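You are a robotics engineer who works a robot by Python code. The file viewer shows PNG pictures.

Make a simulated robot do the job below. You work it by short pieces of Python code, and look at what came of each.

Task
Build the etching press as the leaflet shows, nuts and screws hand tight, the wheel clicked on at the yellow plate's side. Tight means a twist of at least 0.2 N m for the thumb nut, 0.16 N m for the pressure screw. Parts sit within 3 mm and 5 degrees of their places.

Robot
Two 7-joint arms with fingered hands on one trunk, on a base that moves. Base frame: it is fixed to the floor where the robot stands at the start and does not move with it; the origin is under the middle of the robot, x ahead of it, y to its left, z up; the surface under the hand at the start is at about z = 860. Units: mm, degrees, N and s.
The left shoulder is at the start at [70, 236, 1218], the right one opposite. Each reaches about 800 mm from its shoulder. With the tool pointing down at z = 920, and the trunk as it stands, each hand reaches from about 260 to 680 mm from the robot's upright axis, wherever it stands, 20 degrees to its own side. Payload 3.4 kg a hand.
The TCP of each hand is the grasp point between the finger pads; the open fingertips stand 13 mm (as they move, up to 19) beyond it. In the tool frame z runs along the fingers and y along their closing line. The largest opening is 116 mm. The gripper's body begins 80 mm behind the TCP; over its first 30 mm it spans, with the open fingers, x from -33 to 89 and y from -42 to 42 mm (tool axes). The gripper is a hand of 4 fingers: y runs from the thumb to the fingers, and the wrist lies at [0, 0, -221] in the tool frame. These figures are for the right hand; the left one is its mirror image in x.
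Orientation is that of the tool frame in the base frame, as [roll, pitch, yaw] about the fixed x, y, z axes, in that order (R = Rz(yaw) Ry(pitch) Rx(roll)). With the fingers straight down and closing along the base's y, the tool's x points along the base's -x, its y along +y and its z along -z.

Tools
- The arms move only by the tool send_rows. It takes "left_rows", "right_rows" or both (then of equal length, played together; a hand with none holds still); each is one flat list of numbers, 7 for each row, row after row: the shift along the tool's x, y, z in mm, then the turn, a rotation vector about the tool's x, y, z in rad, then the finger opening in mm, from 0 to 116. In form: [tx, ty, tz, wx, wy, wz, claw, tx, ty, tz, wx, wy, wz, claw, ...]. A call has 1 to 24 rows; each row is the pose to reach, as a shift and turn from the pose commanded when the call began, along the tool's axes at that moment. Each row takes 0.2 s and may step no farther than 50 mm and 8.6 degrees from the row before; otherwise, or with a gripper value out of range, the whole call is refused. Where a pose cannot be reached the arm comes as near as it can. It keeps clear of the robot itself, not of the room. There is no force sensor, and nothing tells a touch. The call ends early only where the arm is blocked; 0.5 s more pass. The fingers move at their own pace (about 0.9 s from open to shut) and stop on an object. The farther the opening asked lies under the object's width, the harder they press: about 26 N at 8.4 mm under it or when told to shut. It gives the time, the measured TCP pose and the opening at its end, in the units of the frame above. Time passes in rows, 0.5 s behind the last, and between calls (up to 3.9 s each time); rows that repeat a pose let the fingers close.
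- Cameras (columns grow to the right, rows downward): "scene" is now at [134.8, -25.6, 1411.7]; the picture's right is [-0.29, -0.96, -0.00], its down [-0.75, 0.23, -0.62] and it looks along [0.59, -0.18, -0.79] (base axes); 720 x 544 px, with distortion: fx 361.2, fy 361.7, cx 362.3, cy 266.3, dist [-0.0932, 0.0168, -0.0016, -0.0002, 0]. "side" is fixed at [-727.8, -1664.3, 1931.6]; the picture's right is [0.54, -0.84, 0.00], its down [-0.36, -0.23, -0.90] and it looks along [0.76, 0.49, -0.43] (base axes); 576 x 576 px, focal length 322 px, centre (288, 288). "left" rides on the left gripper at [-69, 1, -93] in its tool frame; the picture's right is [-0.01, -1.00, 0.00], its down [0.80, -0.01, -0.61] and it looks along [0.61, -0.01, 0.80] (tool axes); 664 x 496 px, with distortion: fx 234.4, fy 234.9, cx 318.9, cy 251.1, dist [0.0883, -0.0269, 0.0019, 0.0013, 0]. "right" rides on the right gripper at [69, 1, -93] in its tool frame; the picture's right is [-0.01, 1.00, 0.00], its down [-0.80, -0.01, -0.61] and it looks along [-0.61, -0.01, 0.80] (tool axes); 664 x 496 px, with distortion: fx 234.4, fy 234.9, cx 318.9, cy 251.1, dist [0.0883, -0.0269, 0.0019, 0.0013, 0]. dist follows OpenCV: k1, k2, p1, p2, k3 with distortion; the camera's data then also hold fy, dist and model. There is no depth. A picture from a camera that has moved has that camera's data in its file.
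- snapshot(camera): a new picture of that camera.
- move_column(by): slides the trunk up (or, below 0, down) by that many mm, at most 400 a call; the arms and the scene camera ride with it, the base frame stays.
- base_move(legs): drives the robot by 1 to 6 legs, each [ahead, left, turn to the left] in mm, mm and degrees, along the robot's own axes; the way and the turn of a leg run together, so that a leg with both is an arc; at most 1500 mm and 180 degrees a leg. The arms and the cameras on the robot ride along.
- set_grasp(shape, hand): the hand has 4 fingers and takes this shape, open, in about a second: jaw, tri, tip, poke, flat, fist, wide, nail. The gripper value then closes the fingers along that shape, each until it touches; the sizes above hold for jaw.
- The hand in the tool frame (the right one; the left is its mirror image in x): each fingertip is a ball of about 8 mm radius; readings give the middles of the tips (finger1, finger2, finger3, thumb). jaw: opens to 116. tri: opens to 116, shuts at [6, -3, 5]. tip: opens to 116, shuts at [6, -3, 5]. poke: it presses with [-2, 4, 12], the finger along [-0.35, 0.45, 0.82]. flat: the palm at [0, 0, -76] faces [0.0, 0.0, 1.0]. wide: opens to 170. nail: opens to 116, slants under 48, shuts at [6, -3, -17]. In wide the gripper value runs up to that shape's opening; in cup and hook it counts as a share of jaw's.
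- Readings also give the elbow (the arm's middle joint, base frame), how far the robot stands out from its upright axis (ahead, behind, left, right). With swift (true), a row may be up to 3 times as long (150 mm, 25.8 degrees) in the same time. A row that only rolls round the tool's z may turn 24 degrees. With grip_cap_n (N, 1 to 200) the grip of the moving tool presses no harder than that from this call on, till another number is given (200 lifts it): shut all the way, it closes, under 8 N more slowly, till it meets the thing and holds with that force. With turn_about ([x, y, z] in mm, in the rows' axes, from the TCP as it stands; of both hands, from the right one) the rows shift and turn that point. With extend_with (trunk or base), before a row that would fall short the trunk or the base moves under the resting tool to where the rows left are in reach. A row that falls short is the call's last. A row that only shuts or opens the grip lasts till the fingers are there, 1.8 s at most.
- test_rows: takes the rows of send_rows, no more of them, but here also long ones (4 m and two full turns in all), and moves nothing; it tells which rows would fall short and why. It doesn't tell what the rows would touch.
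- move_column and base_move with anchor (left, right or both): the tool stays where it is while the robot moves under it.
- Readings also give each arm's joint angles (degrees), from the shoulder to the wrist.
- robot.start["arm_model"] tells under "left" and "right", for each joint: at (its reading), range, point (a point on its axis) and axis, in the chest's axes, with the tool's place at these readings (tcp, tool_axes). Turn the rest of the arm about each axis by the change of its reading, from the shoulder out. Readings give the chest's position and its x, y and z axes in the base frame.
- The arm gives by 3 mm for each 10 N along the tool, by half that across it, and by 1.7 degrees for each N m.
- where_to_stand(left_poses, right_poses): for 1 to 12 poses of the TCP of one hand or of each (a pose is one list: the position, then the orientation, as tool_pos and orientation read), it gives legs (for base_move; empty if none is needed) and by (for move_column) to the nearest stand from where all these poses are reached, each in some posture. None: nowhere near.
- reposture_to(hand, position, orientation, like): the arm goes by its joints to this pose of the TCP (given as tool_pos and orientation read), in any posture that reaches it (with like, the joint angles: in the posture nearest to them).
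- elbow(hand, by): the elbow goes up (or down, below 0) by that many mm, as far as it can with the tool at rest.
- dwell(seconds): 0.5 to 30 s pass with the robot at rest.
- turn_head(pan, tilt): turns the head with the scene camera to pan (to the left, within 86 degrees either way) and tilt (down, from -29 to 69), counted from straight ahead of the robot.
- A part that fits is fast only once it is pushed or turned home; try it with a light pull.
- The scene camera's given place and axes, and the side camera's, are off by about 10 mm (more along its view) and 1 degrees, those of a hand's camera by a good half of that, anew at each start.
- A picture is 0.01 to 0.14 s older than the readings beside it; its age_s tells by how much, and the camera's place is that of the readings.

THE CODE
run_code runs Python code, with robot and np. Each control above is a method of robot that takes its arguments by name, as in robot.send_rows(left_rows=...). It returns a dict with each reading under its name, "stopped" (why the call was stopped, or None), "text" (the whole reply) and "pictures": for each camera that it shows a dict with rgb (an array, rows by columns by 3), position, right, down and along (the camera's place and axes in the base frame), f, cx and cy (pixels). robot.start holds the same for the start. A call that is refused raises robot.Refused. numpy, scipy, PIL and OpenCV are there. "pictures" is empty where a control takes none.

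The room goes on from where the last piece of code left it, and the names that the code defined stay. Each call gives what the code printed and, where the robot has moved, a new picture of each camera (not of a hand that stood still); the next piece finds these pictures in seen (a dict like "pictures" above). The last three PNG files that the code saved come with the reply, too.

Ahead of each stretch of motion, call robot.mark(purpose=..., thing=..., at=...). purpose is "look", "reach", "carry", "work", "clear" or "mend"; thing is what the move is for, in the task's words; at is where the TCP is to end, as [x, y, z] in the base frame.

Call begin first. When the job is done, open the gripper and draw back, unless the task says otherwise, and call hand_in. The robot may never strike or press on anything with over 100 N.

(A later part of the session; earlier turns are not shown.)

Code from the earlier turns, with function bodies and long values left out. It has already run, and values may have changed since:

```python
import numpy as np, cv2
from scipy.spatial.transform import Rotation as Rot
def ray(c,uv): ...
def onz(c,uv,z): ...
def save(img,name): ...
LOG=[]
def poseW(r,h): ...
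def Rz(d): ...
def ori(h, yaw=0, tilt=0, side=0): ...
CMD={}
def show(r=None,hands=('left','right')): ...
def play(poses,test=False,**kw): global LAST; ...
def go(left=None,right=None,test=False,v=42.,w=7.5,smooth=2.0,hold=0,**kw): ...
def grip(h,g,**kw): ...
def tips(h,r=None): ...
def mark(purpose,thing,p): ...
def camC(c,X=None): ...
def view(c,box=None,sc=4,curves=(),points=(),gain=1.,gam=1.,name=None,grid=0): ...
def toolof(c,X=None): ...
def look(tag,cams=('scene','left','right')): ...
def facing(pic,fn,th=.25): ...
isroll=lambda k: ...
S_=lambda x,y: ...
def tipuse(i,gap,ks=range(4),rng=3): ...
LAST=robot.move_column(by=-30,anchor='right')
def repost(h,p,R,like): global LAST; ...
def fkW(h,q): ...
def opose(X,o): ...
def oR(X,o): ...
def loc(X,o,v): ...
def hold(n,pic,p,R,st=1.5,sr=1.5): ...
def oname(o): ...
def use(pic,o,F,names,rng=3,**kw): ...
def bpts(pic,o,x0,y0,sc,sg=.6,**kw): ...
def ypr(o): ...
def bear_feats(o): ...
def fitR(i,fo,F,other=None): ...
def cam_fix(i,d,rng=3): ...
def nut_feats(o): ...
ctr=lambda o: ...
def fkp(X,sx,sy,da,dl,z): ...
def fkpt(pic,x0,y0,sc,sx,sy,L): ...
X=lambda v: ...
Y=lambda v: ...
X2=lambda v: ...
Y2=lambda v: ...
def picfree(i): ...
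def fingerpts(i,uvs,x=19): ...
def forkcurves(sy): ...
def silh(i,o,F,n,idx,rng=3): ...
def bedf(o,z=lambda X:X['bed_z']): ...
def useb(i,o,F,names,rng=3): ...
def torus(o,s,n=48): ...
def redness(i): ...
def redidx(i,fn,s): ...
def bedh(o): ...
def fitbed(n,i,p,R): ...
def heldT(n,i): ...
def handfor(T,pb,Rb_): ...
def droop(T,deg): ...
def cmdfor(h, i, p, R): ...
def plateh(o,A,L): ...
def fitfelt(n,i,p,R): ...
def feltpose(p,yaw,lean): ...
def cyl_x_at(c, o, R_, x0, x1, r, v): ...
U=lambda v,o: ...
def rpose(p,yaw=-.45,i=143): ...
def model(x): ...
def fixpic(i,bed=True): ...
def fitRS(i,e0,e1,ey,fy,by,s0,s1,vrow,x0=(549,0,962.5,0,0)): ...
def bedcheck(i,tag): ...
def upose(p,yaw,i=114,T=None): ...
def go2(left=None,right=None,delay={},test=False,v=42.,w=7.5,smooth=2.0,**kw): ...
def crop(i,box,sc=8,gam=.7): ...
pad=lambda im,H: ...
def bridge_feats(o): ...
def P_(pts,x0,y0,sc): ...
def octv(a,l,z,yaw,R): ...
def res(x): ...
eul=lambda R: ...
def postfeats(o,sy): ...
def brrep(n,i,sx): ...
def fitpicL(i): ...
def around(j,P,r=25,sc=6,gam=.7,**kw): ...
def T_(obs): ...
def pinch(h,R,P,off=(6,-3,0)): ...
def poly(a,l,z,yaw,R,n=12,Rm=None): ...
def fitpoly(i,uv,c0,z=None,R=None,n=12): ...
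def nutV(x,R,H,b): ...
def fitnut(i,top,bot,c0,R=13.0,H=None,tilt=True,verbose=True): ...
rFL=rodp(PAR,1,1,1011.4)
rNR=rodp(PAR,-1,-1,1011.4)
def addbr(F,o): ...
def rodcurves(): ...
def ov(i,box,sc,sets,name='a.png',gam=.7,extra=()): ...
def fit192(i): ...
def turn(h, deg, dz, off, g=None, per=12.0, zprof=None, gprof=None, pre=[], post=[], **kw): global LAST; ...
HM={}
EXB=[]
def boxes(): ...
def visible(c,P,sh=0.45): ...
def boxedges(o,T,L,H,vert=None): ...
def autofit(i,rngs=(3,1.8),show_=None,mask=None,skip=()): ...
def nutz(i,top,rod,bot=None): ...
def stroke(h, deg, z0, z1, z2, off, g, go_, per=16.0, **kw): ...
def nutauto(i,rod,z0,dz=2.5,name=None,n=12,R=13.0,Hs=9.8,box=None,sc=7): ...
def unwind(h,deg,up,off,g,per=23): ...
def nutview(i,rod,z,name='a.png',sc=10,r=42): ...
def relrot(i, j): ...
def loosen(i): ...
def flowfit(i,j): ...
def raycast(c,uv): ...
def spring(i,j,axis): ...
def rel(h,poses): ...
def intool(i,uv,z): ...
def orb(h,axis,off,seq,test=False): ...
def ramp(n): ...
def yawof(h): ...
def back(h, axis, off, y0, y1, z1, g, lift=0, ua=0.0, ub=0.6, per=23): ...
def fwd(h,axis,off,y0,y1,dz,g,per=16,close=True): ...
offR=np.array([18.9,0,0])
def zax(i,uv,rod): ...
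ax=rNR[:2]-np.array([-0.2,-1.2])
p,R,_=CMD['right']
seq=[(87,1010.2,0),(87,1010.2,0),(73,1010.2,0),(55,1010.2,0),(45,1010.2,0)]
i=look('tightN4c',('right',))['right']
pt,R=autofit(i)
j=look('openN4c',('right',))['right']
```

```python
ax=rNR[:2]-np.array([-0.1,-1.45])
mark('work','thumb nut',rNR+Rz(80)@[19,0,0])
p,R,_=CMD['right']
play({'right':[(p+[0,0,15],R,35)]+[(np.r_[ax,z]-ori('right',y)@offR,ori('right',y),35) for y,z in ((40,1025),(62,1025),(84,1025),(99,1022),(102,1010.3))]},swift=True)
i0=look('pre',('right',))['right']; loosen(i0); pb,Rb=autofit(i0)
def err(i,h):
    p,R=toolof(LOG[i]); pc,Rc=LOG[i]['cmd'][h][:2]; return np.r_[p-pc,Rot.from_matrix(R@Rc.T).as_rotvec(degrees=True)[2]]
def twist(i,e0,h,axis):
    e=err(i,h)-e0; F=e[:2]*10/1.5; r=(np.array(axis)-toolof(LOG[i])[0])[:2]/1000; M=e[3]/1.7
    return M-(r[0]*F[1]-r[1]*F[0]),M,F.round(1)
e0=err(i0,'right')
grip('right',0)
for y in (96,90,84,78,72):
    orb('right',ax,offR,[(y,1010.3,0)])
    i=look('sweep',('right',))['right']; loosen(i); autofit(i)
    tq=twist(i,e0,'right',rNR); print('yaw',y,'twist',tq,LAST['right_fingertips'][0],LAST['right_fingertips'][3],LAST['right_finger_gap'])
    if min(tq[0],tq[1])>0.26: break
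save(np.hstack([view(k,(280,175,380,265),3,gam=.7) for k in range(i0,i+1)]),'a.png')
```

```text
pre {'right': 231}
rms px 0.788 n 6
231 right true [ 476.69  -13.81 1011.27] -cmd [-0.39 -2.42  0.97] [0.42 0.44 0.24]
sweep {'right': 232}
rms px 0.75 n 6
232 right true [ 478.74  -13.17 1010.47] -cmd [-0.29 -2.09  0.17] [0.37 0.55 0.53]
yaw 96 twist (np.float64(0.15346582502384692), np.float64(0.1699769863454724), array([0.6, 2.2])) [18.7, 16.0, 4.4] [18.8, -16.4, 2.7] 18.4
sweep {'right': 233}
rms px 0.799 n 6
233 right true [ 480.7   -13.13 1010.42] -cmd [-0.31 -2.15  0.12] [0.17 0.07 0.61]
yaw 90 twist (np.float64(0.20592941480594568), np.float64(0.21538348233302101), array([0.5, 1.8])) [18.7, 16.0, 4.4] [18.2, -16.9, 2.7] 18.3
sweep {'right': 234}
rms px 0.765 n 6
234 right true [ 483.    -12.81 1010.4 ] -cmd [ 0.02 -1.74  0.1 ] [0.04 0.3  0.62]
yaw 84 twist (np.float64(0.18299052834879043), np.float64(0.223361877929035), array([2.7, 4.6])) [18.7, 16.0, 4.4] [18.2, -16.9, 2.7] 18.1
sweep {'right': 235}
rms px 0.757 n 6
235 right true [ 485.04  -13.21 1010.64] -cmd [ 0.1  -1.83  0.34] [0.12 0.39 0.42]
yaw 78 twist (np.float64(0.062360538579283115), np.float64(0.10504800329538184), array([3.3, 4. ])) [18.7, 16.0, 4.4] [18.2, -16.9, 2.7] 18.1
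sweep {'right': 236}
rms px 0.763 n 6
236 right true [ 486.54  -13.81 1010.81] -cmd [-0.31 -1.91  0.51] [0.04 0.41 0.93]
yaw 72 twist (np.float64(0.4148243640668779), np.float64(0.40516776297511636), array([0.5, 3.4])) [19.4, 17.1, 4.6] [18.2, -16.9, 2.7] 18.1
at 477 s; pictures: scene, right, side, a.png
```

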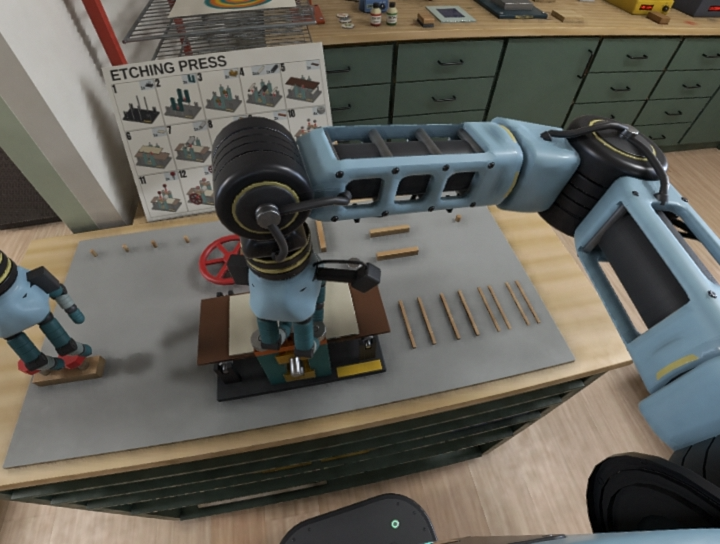

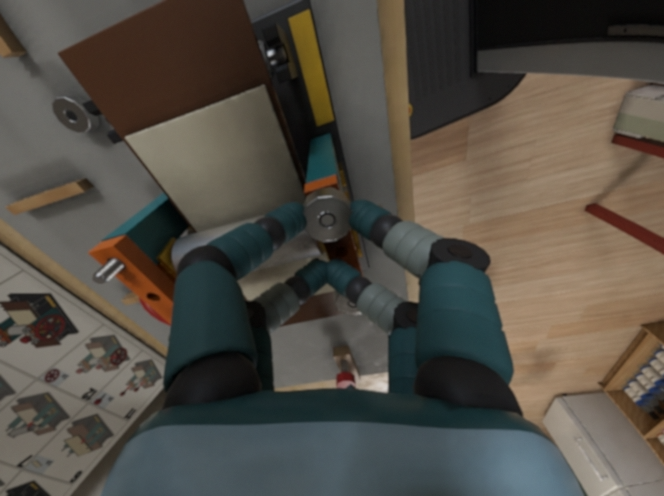

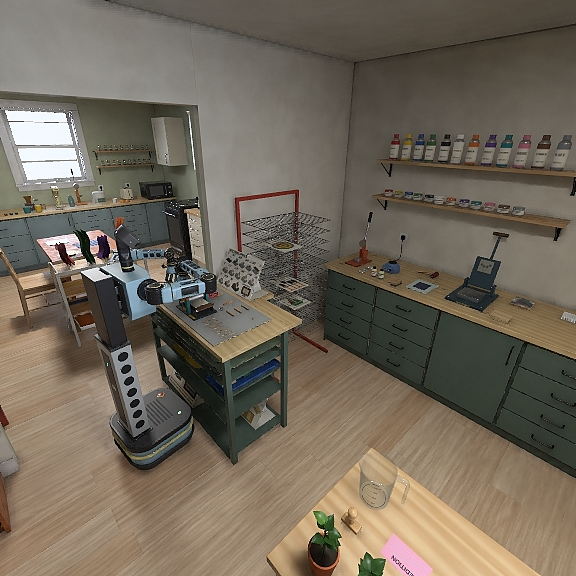

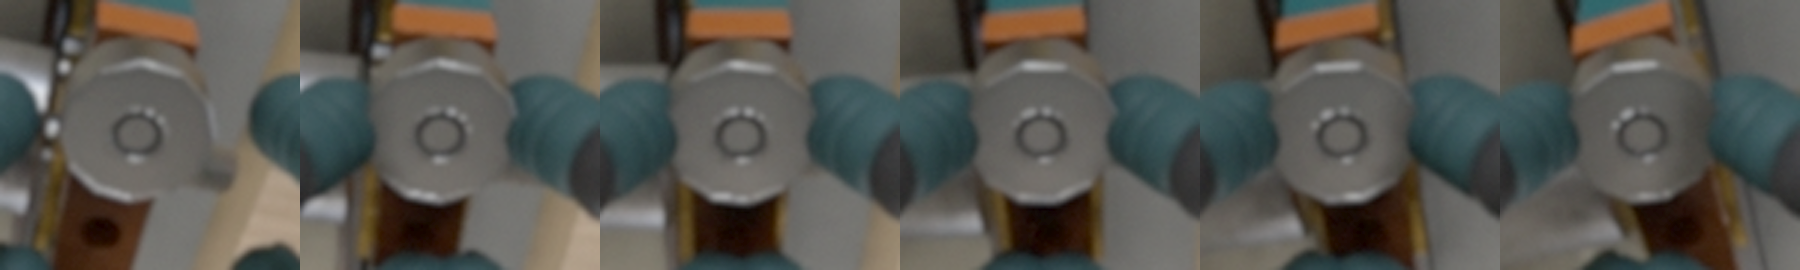

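```python
save(np.vstack([np.hstack([view(k,(295,182,362,250),8,gam=.7) for k in ks]) for ks in ((231,232,233),(234,235,236))]),'b.png')
mark('clear','thumb nut',CMD['right'][0]+[0,0,30])
grip('right',29); show(hands=('right',))
j=look('openN4d',('right',))['right']; loosen(j); autofit(j)
spring(236,j,rNR)
save(np.hstack([view(k,(270,170,390,270),6,gam=.7) for k in (236,j)]),'a.png')
```

```text
right pos [ 487.7  -13.3 1012. ] z [-0. -0. -1.] y [-0.95  0.31  0.  ] gap 28.5 | vs cmd [ 0.9 -1.4  1.7] [-0.25  0.19  0.1 ] q [88, 22, -81, 112, -88, 98, 113]
t 478.0 stand [125.1 -36.4   5.3] chest z 1194.6 stopped None
openN4d {'right': 237}
rms px 0.644 n 6
237 right true [ 487.33  -13.84 1011.5 ] -cmd [ 0.48 -1.94  1.2 ] [0.06 0.37 0.26]
spring back [ 0.91  0.16  0.43 -0.05 -0.07 -0.72] sd [0.04 0.03 0.06 0.01 0.01 0.01] n 143 | F [-6.1 -1.1 -1.4] Mz at TCP 0.424, twist about the axis 0.524
at 478 s; pictures: scene, right, side, b.png, a.png
```

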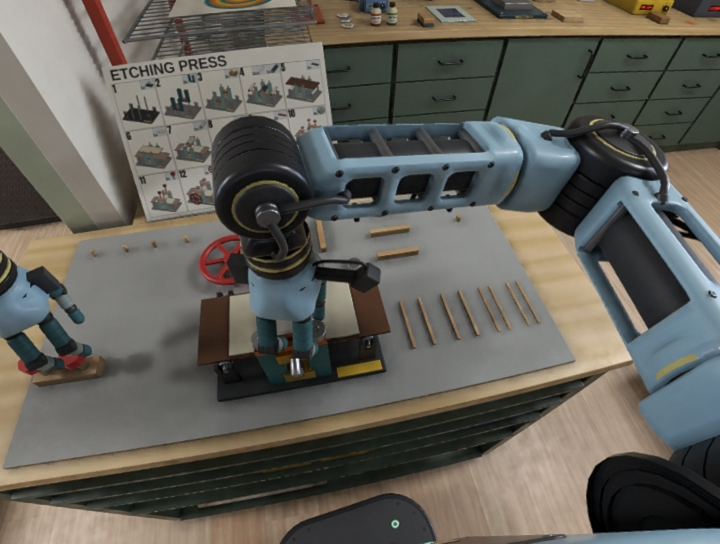

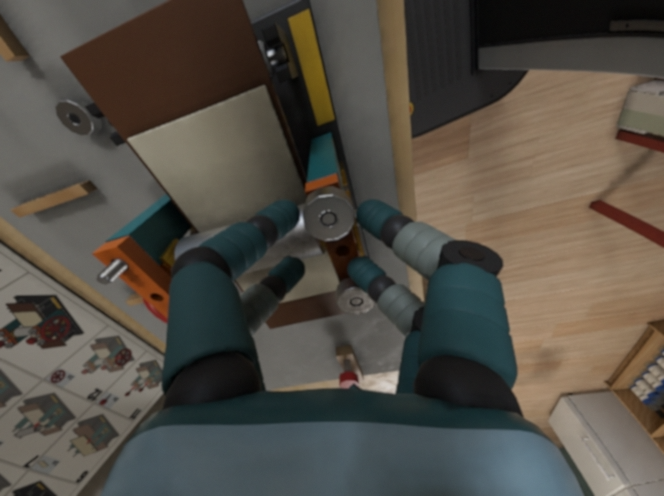

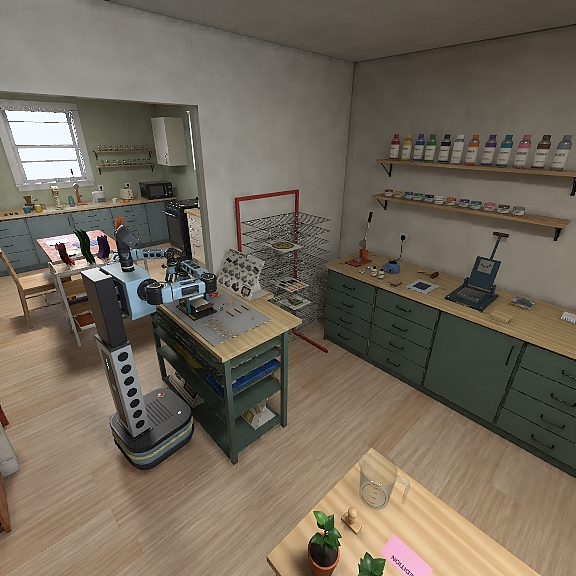

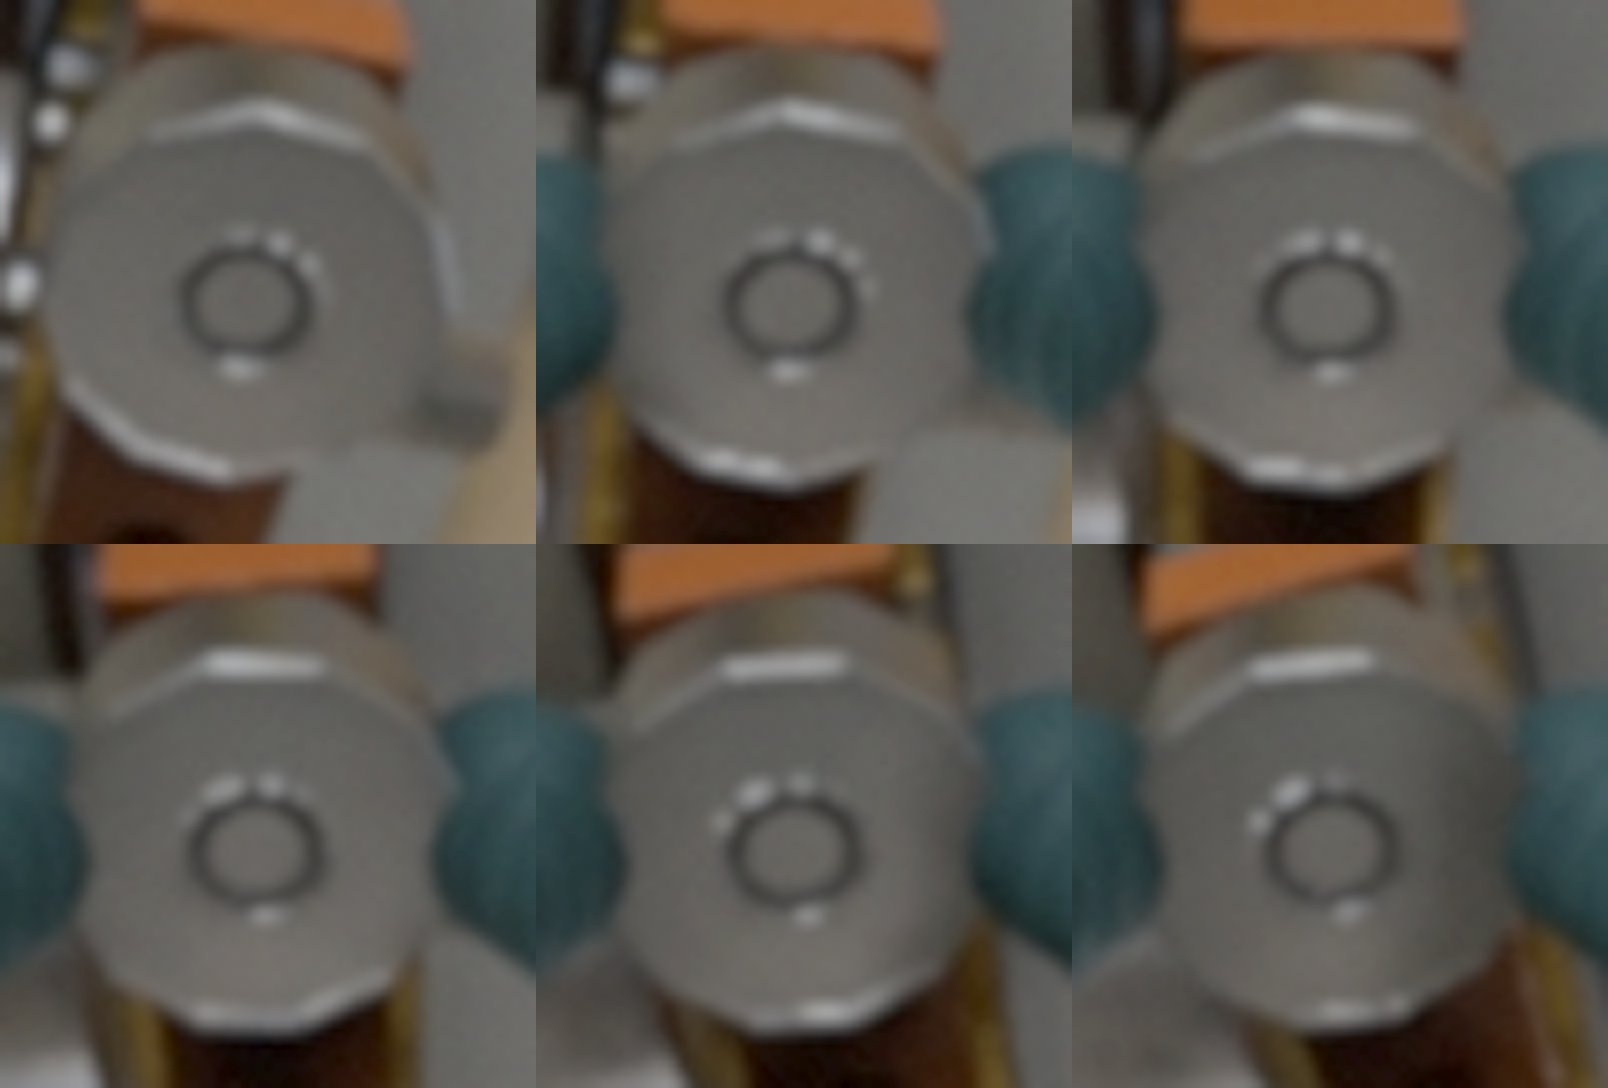

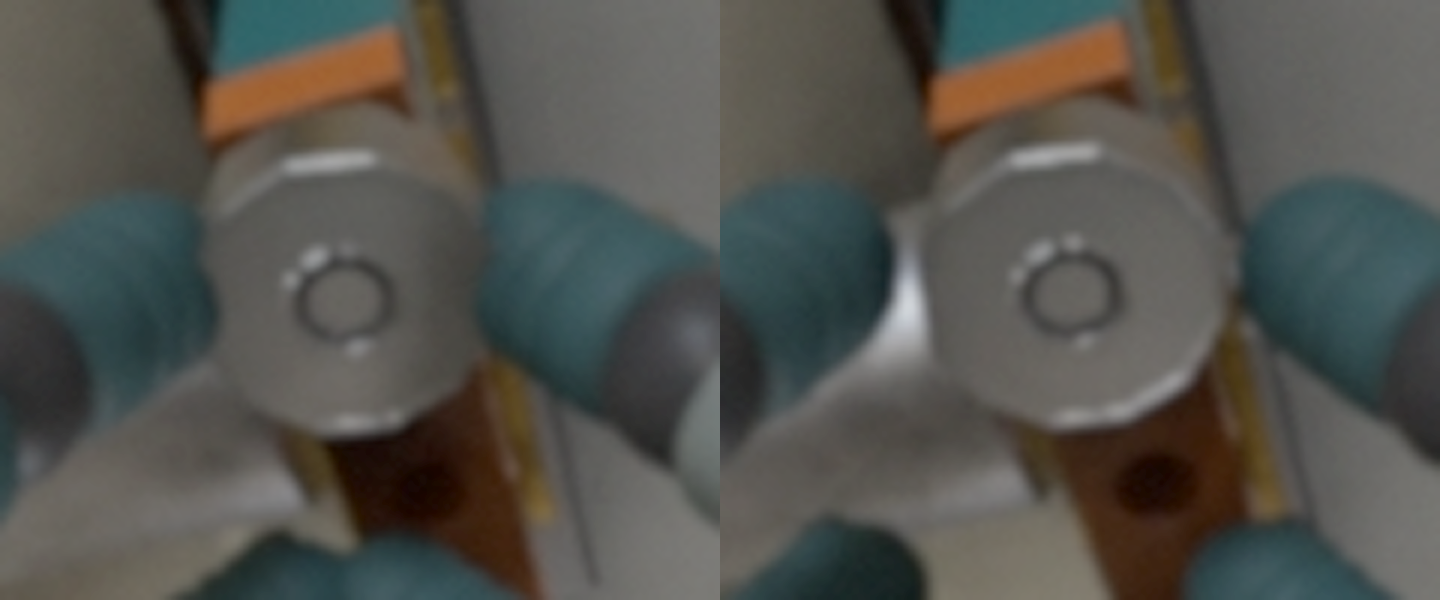

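```python
EXB.append((tuple(rNR-[0,0,7]),(12,12,7)))
j=look('box',('scene',))['scene']
def toolgrid(j,h,box,sc,name=None,xs=(-33,-45,-55,-65),zs=(-80,-100,-120,-140,-160),y=0):
    p,R=poseW(LOG[j]['rd'],h)
    cv=[np.array([p+R@[x,y,z] for z in (zs[0],zs[-1])]) for x in xs]+[np.array([p+R@[x,y,z] for x in (xs[0],xs[-1])]) for z in zs]
    return view(j,box,sc,curves=cv,gam=.6,name=name)
print(type(LOG[j]['rd']))
a=toolgrid(182,'right',(550,100,720,270),5); b=toolgrid(j,'right',(200,200,370,370),5)
save(np.hstack([a,b]),'a.png')
a=toolgrid(181,'right',(550,100,720,270),5); b=toolgrid(206 if LOG[206]['name']=='scene' else 200,'left',(170,230,340,400),5,xs=(33,45,55,65))
save(np.hstack([a,b]),'b.png')
```

```text
box {'scene': 238}
<class 'dict'>
at 478 s; pictures: a.png, b.png
```

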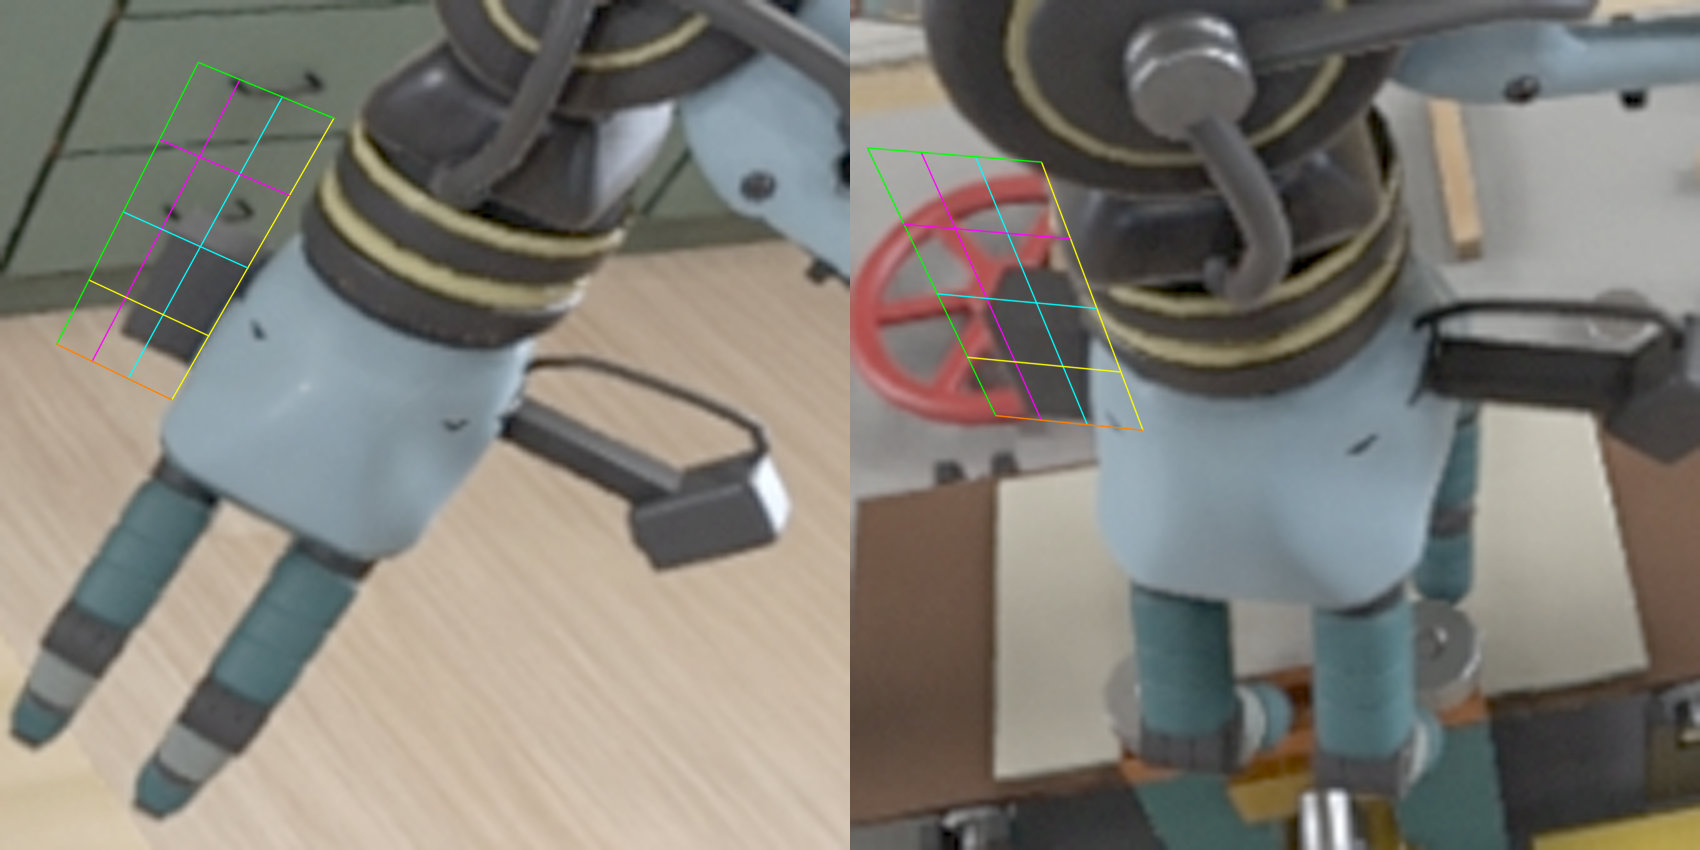

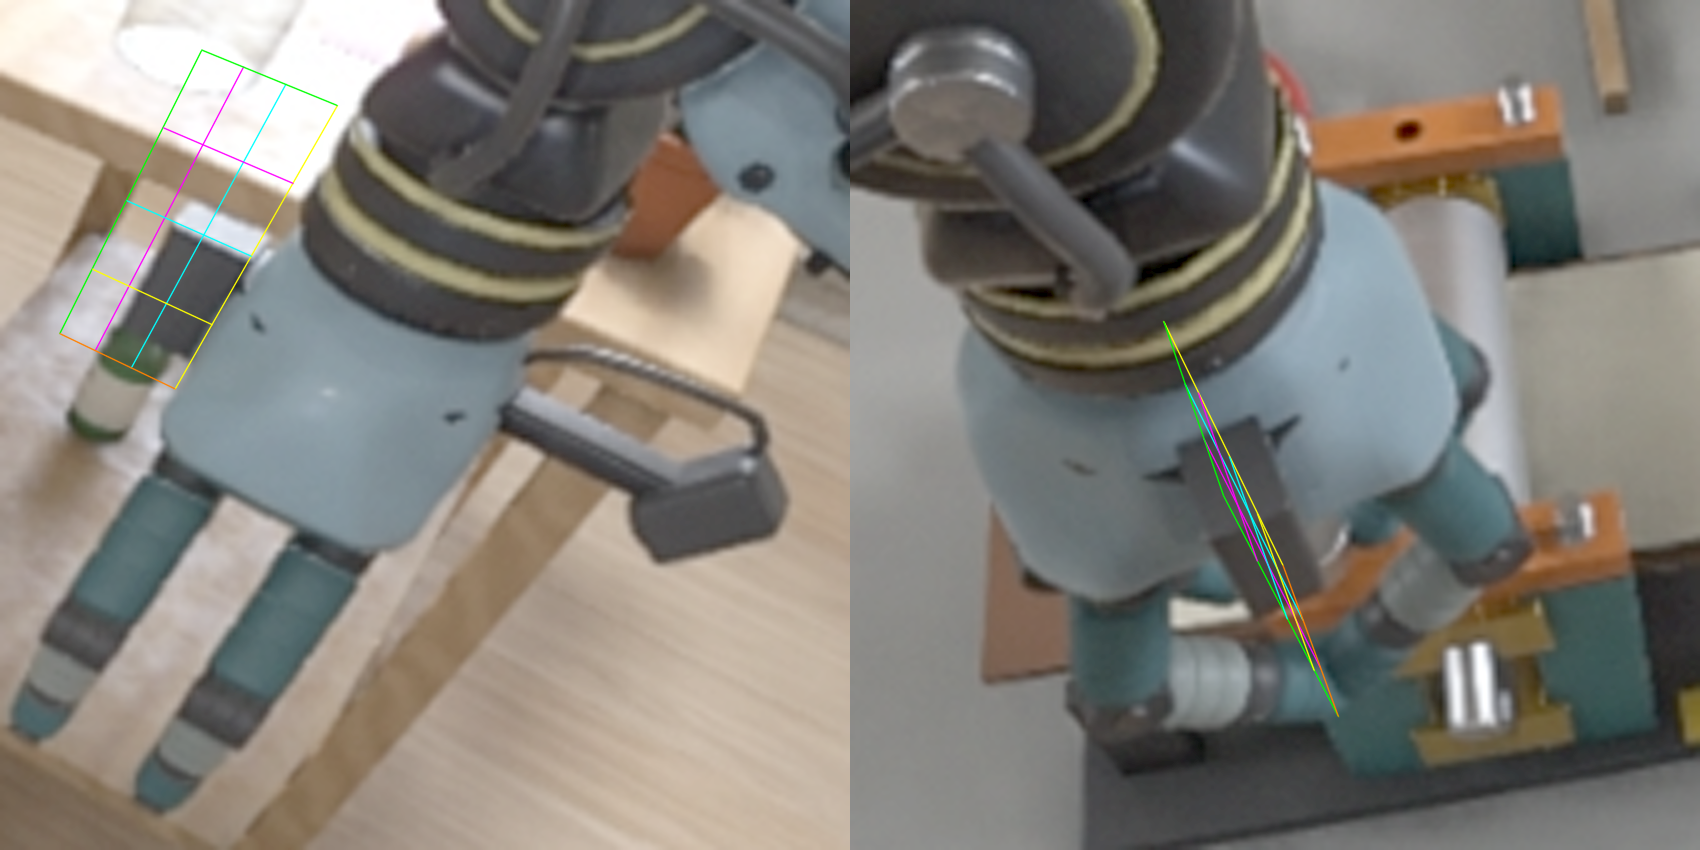

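```python
N1=np.array([659.2,-15.2,884.]); offB=np.array([-19.,0,0])
R1=ori('right',180,4); ph=N1+[3,0,33]-R1@offB
p=CMD['right'][0]
wr=[(p+[0,0,30],None,33,16),(np.array([610,-15,1046.]),ori('right',150),36),(np.array([688,-15,1035.]),R1,36),(ph,R1,36,30)]
mark('reach','thumb nut',N1+[19,0,0])
r=go(right=wr+[(ph+[-3,0,-32],R1,36)],w=14,smooth=1.5,test=True)
if 'every row is in reach' in r['text']:
    go(right=wr,w=14,smooth=1.5,swift=True); show(hands=('right',))
    I=look('overN1',('right','scene')); i=I['right']
    p,R=autofit(i)
    view(i,(240,170,420,350),5,name='a.png',gam=.7)
```

```text
every row is in reach
right fingertips at the last pose, as now bent (base frame): [[667.0, -205.0, 879.0], [630.0, -195.0, 881.0], [641.0, -154.0, 881.0], [677.0, -162.0, 879.0]]
right pos [681.4 -16.  915.8] z [-0.07 -0.   -1.  ] y [-0.01 -1.    0.  ] gap 35.5 | vs cmd [ 0.3 -0.8  0.1] [-0.1   0.1  -0.29] q [82, 6, -86, 54, -95, 90, -37]
t 481.7 stand [125.1 -36.4   5.3] chest z 1192.7 stopped None
overN1 {'right': 239, 'scene': 240}
rms px 0.688 n 6
239 right true [681.65 -16.03 915.24] -cmd [ 0.5  -0.83 -0.43] [-0.06  0.07 -0.33]
a.png pic 239 x0,y0,sc 240 170 5
at 482 s; pictures: scene, right, side, a.png
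```

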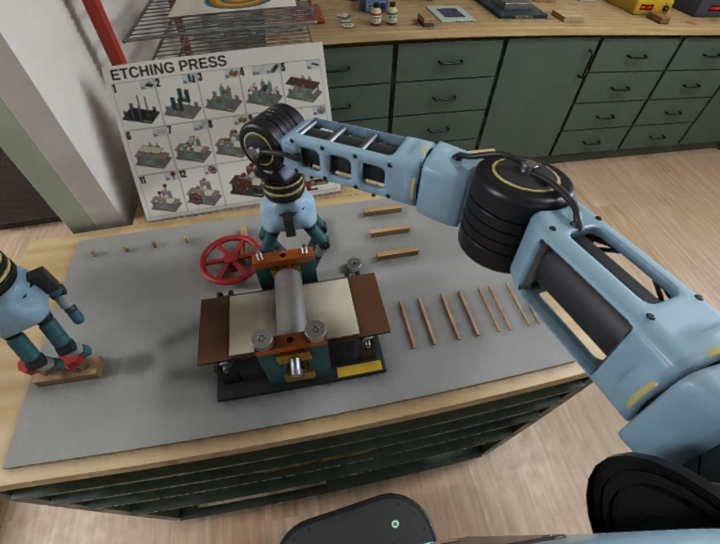

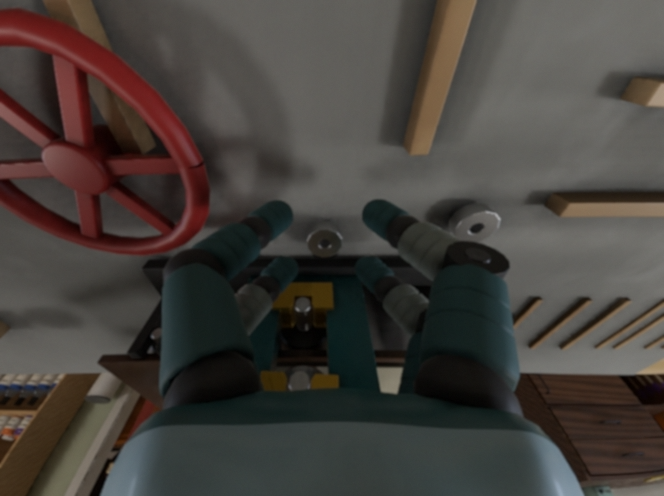

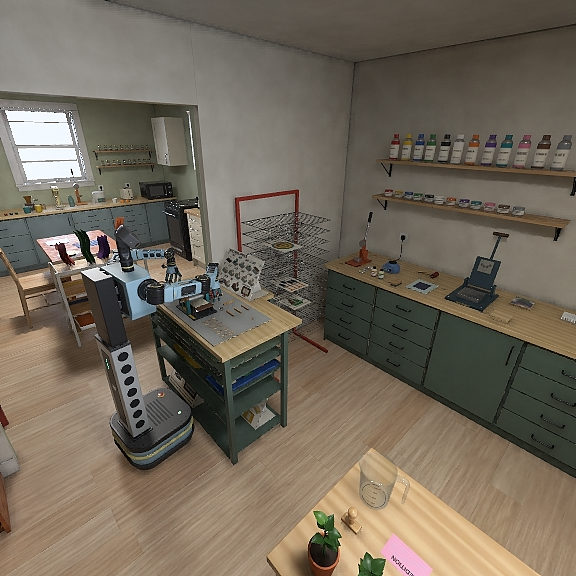

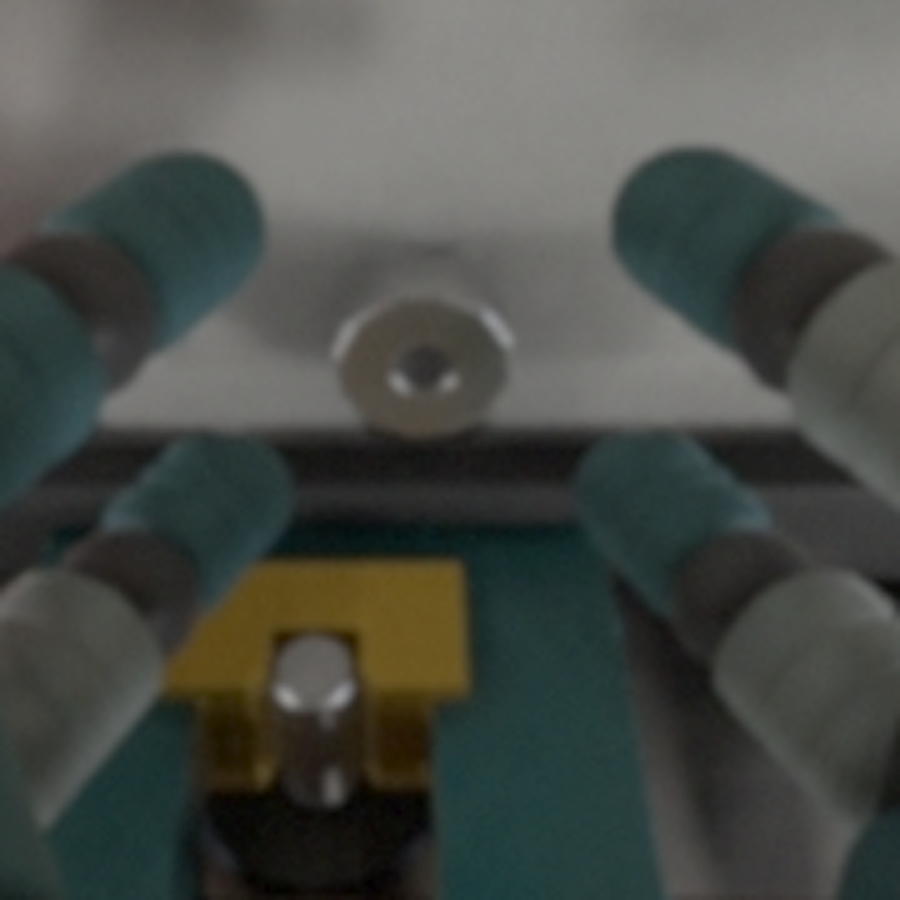

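```python
P=onz(camC(LOG[239]),P_([(424,371)],240,170,5)[0],884)[0]; print(P)
c1=(P+N1)/2+[0.3,0,0]
pt=np.r_[c1[:2],0]-R1@[-19,0,3.8]; pt[2]=883.9
pc,Rc=cmdfor('right',239,pt,R1); pc[2]=883.8; print(pt,pc)
go(right=[(pc+[0.5,0,14],Rc,36,16),(pc,Rc,35,9)],smooth=1.0); show(hands=('right',)); print(tips('right'))
i=look('atN1',('right',))['right']; autofit(i)
view(i,(240,170,420,350),5,name='a.png',gam=.7);
```

```text
[658.99 -15.58 884.  ]
[678.61 -15.39 883.9 ] [678.12 -14.55 883.8 ]
right pos [679.1 -15.9 884.4] z [-0.07 -0.   -1.  ] y [ 0. -1.  0.] gap 35.5 | vs cmd [ 1.  -1.3  0.6] [-0.26  0.17 -0.11] q [79, 6, -87, 52, -97, 87, -38]
t 483.0 stand [125.1 -36.4   5.3] chest z 1192.7 stopped None
[[698.44 -40.93 878.7 ]
 [660.5  -40.76 880.91]
 [659.13   8.63 880.93]
 [696.46  10.17 878.75]]
atN1 {'right': 241}
rms px 0.09 n 6
241 right true [679.04 -15.83 883.85] -cmd [ 0.92 -1.28  0.05] [-0.26  0.18 -0.17]
a.png pic 241 x0,y0,sc 240 170 5
at 483 s; pictures: scene, right, side, a.png
```

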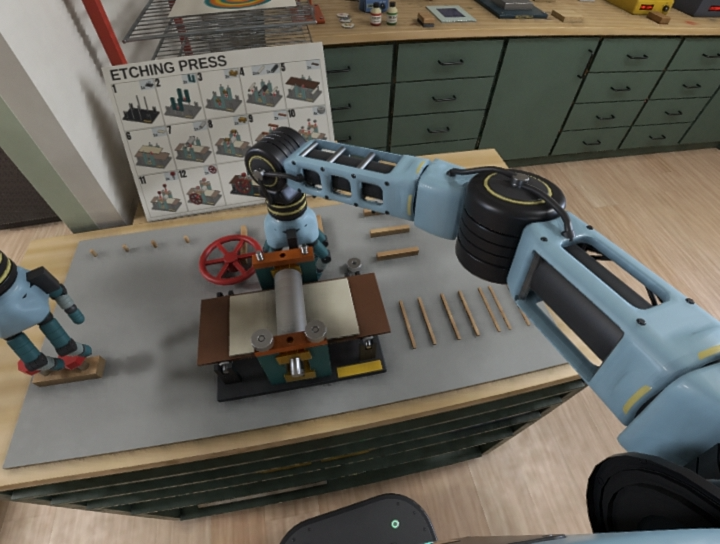

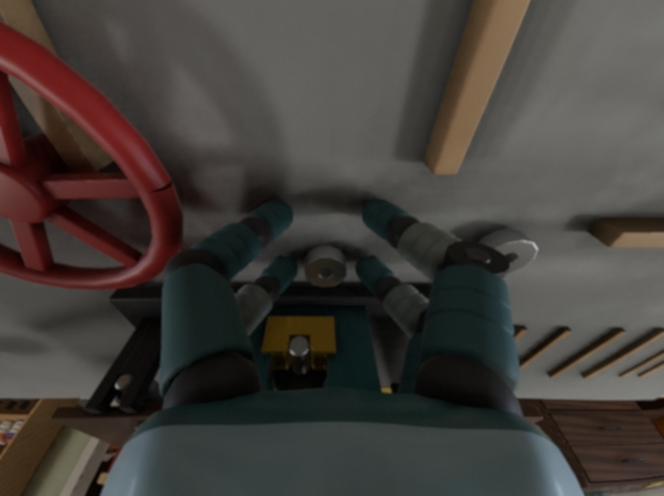

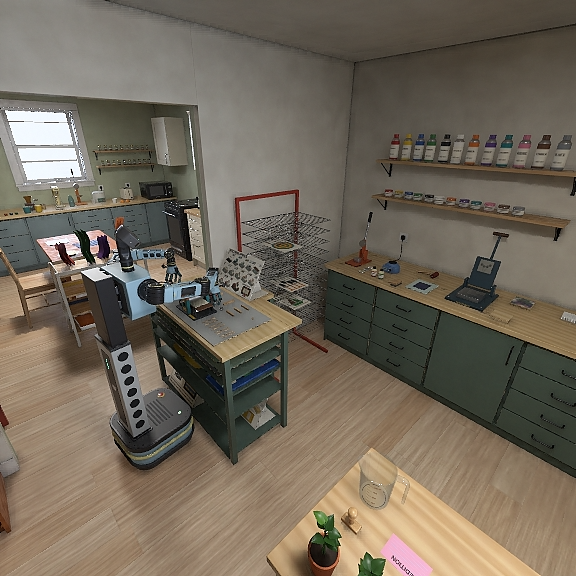

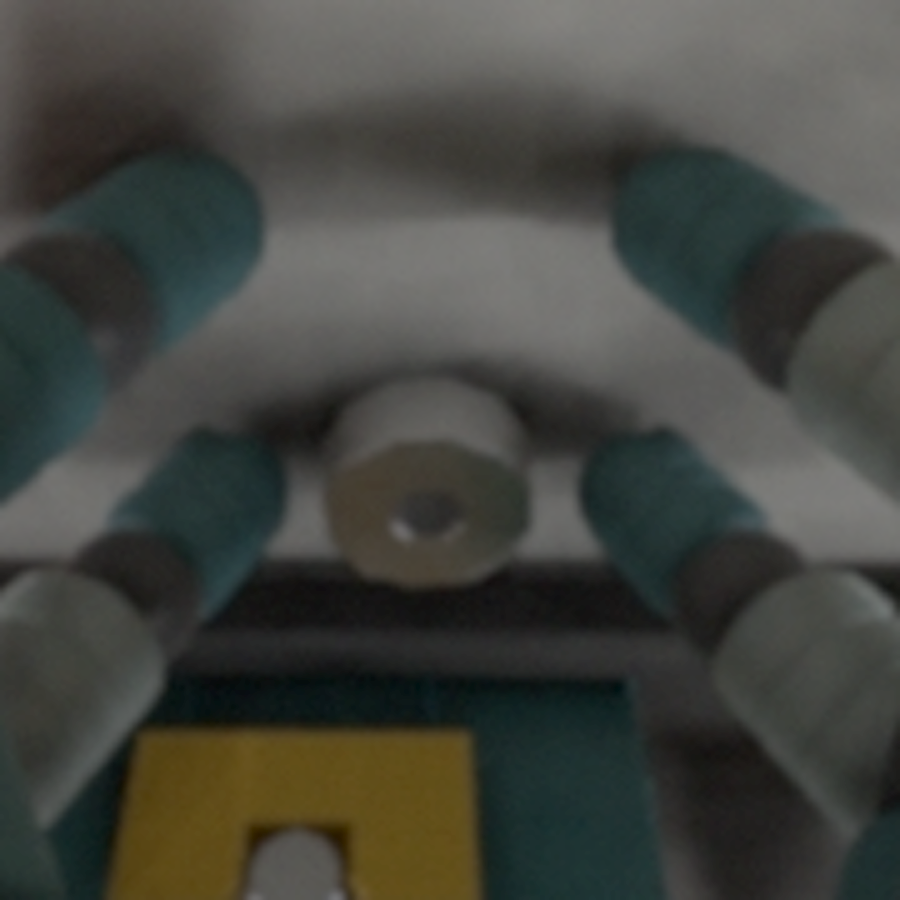

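```python
print(onz(camC(LOG[241]),P_([(429,516)],240,170,5)[0],884)[0])
grip('right',14); show(hands=('right',)); print(LAST['right_fingertips'])
mark('carry','thumb nut',rFL+[0,0,16])
p=CMD['right'][0]
go(right=[(p+[5,0,30],None,14,15)],smooth=1.0); show(hands=('right',)); print(LAST['right_fingertips'])
i=look('liftN1',('right',))['right']
view(i,(295,235,360,300),13,name='a.png',gam=.6);
```

```text
[659.87 -15.64 884.  ]
right pos [679.2 -15.5 884.3] z [-0.07 -0.   -1.  ] y [ 0. -1.  0.] gap 19.8 | vs cmd [ 1.1 -1.   0.5] [-0.26  0.17 -0.11] q [79, 6, -87, 52, -97, 87, -38]
t 488.2 stand [125.1 -36.4   5.3] chest z 1192.7 stopped None
[[19.0, 1.8, -2.4], [-18.7, 16.2, 4.0], [-18.6, -16.9, 2.4], [18.1, -9.4, 0.3]]
right pos [683.7 -14.4 913.9] z [-0.07 -0.   -1.  ] y [ 0. -1.  0.] gap 19.8 | vs cmd [0.6 0.1 0.1] [-0.26  0.17 -0.11] q [82, 6, -86, 52, -95, 90, -38]
t 489.5 stand [125.1 -36.4   5.3] chest z 1192.7 stopped None
[[19.0, 1.8, -2.4], [-18.7, 16.2, 4.0], [-18.6, -16.9, 2.4], [18.1, -9.4, 0.3]]
liftN1 {'right': 242}
a.png pic 242 x0,y0,sc 295 235 13
at 489 s; pictures: scene, right, side, a.png
```

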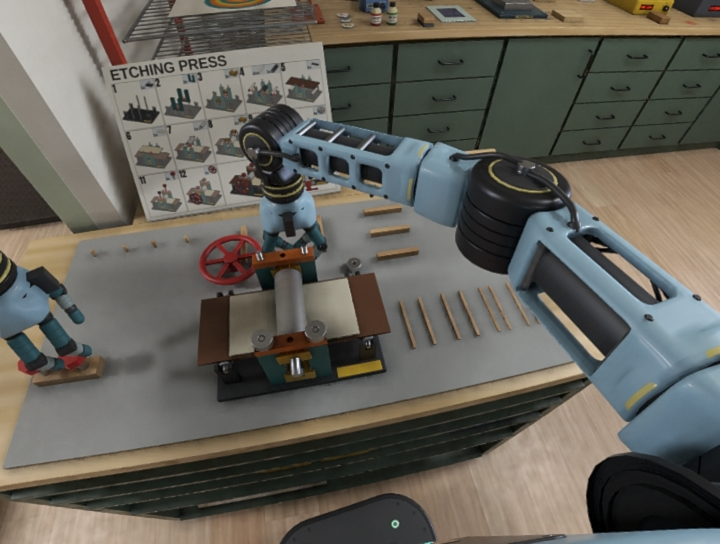

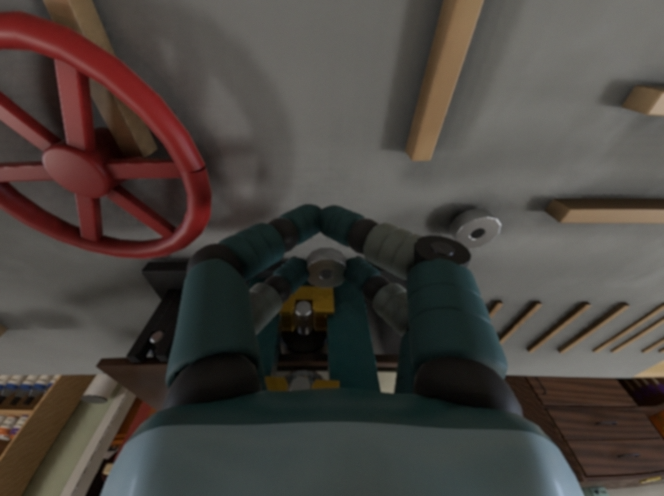

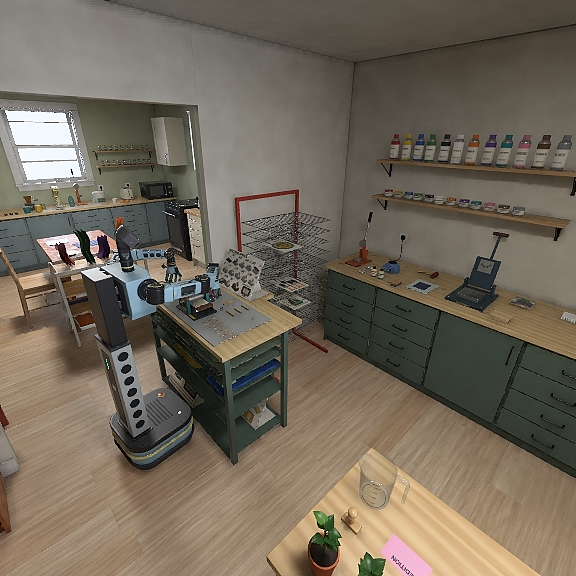

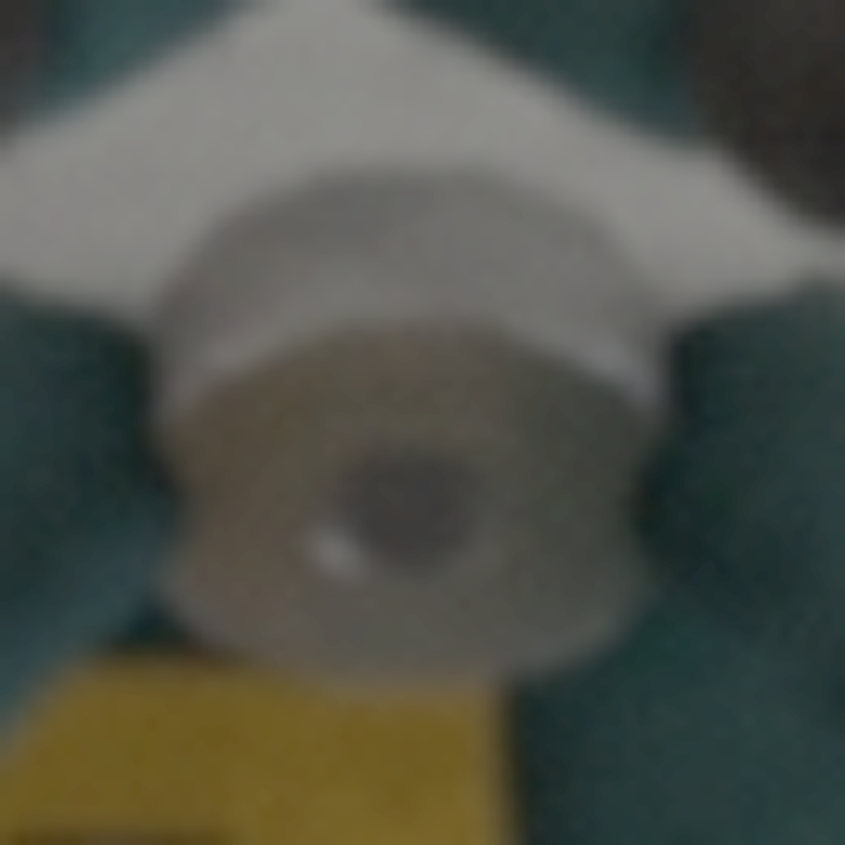

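```python
p,R=toolof(LOG[241]); t241=R.T@(np.array([659.6,-15.6,884.])-p); print(t241)
p,R=toolof(LOG[242]); c=camC(LOG[242]); d=np.array(ray(c,P_([(408,510)],295,235,13)[0]))[0]; o=np.array(c['position'])
ot=R.T@(o-p); dt=R.T@d
for z in (t241[2],t241[2]-0.8): print(ot+dt*(z-ot[2])/dt[2])
tN=ot+dt*(t241[2]-0.7-ot[2])/dt[2]
RF=ori('right',316,4); pF=rFL+[0,0,14.2+3.2]-RF@tN
pc=pF+[0,1.0,-0.3]
wr=[(np.array([690,-12,1000.]),ori('right',185,4),14,35),(np.array([680,0,1042.]),ori('right',215,4),14),(pc+[0,0,13],RF,14,35),(pc,RF,14,7)]
r=go(right=wr,w=15,smooth=1.5,test=True)
if 'every row is in reach' in r['text']:
    go(right=wr,w=15,smooth=1.5,swift=True); show(hands=('right',))
    I=look('hoverN1',('right','scene')); i=I['right']
    HMB=HM['right'].copy(); HMB[195:300,280:375]=1
    p,R=autofit(i,show_=((130,40,530,380),3,'a.png'),mask=HMB); print('nut bottom - rod',(p+R@tN-[0,0,14.2]-rFL).round(2))
    save(np.hstack([view(j,(295,235,360,300),9,gam=.6) for j in (242,i)]),'b.png')
```

```text
[-19.4   -0.29   1.24]
[-19.94   0.08   1.24]
[-19.19   0.05   0.44]
every row is in reach
right fingertips at the last pose, as now bent (base frame): [[588.0, -84.0, 1029.0], [621.0, -108.0, 1025.0], [592.0, -126.0, 1026.0], [579.0, -91.0, 1027.0]]
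right pos [ 603.1   46.5 1026.8] z [ 0.05 -0.05 -1.  ] y [ 0.69  0.72 -0.  ] gap 19.8 | vs cmd [-0.3 -0.4 -0.9] [-0.07 -0.07  0.1 ] q [93, 4, -84, 74, -92, 99, -151]
t 492.9 stand [125.1 -36.4   5.3] chest z 1192.7 stopped None
hoverN1 {'right': 243, 'scene': 244}
rms px 0.737 n 6
a.png pic 243 x0,y0,sc 130 40 3
243 right true [ 603.83   46.   1028.24] -cmd [ 0.47 -0.9   0.55] [-0.13 -0.06  0.17]
nut bottom - rod [0.51 0.14 3.49]
at 493 s; pictures: scene, right, side, a.png, b.png
```

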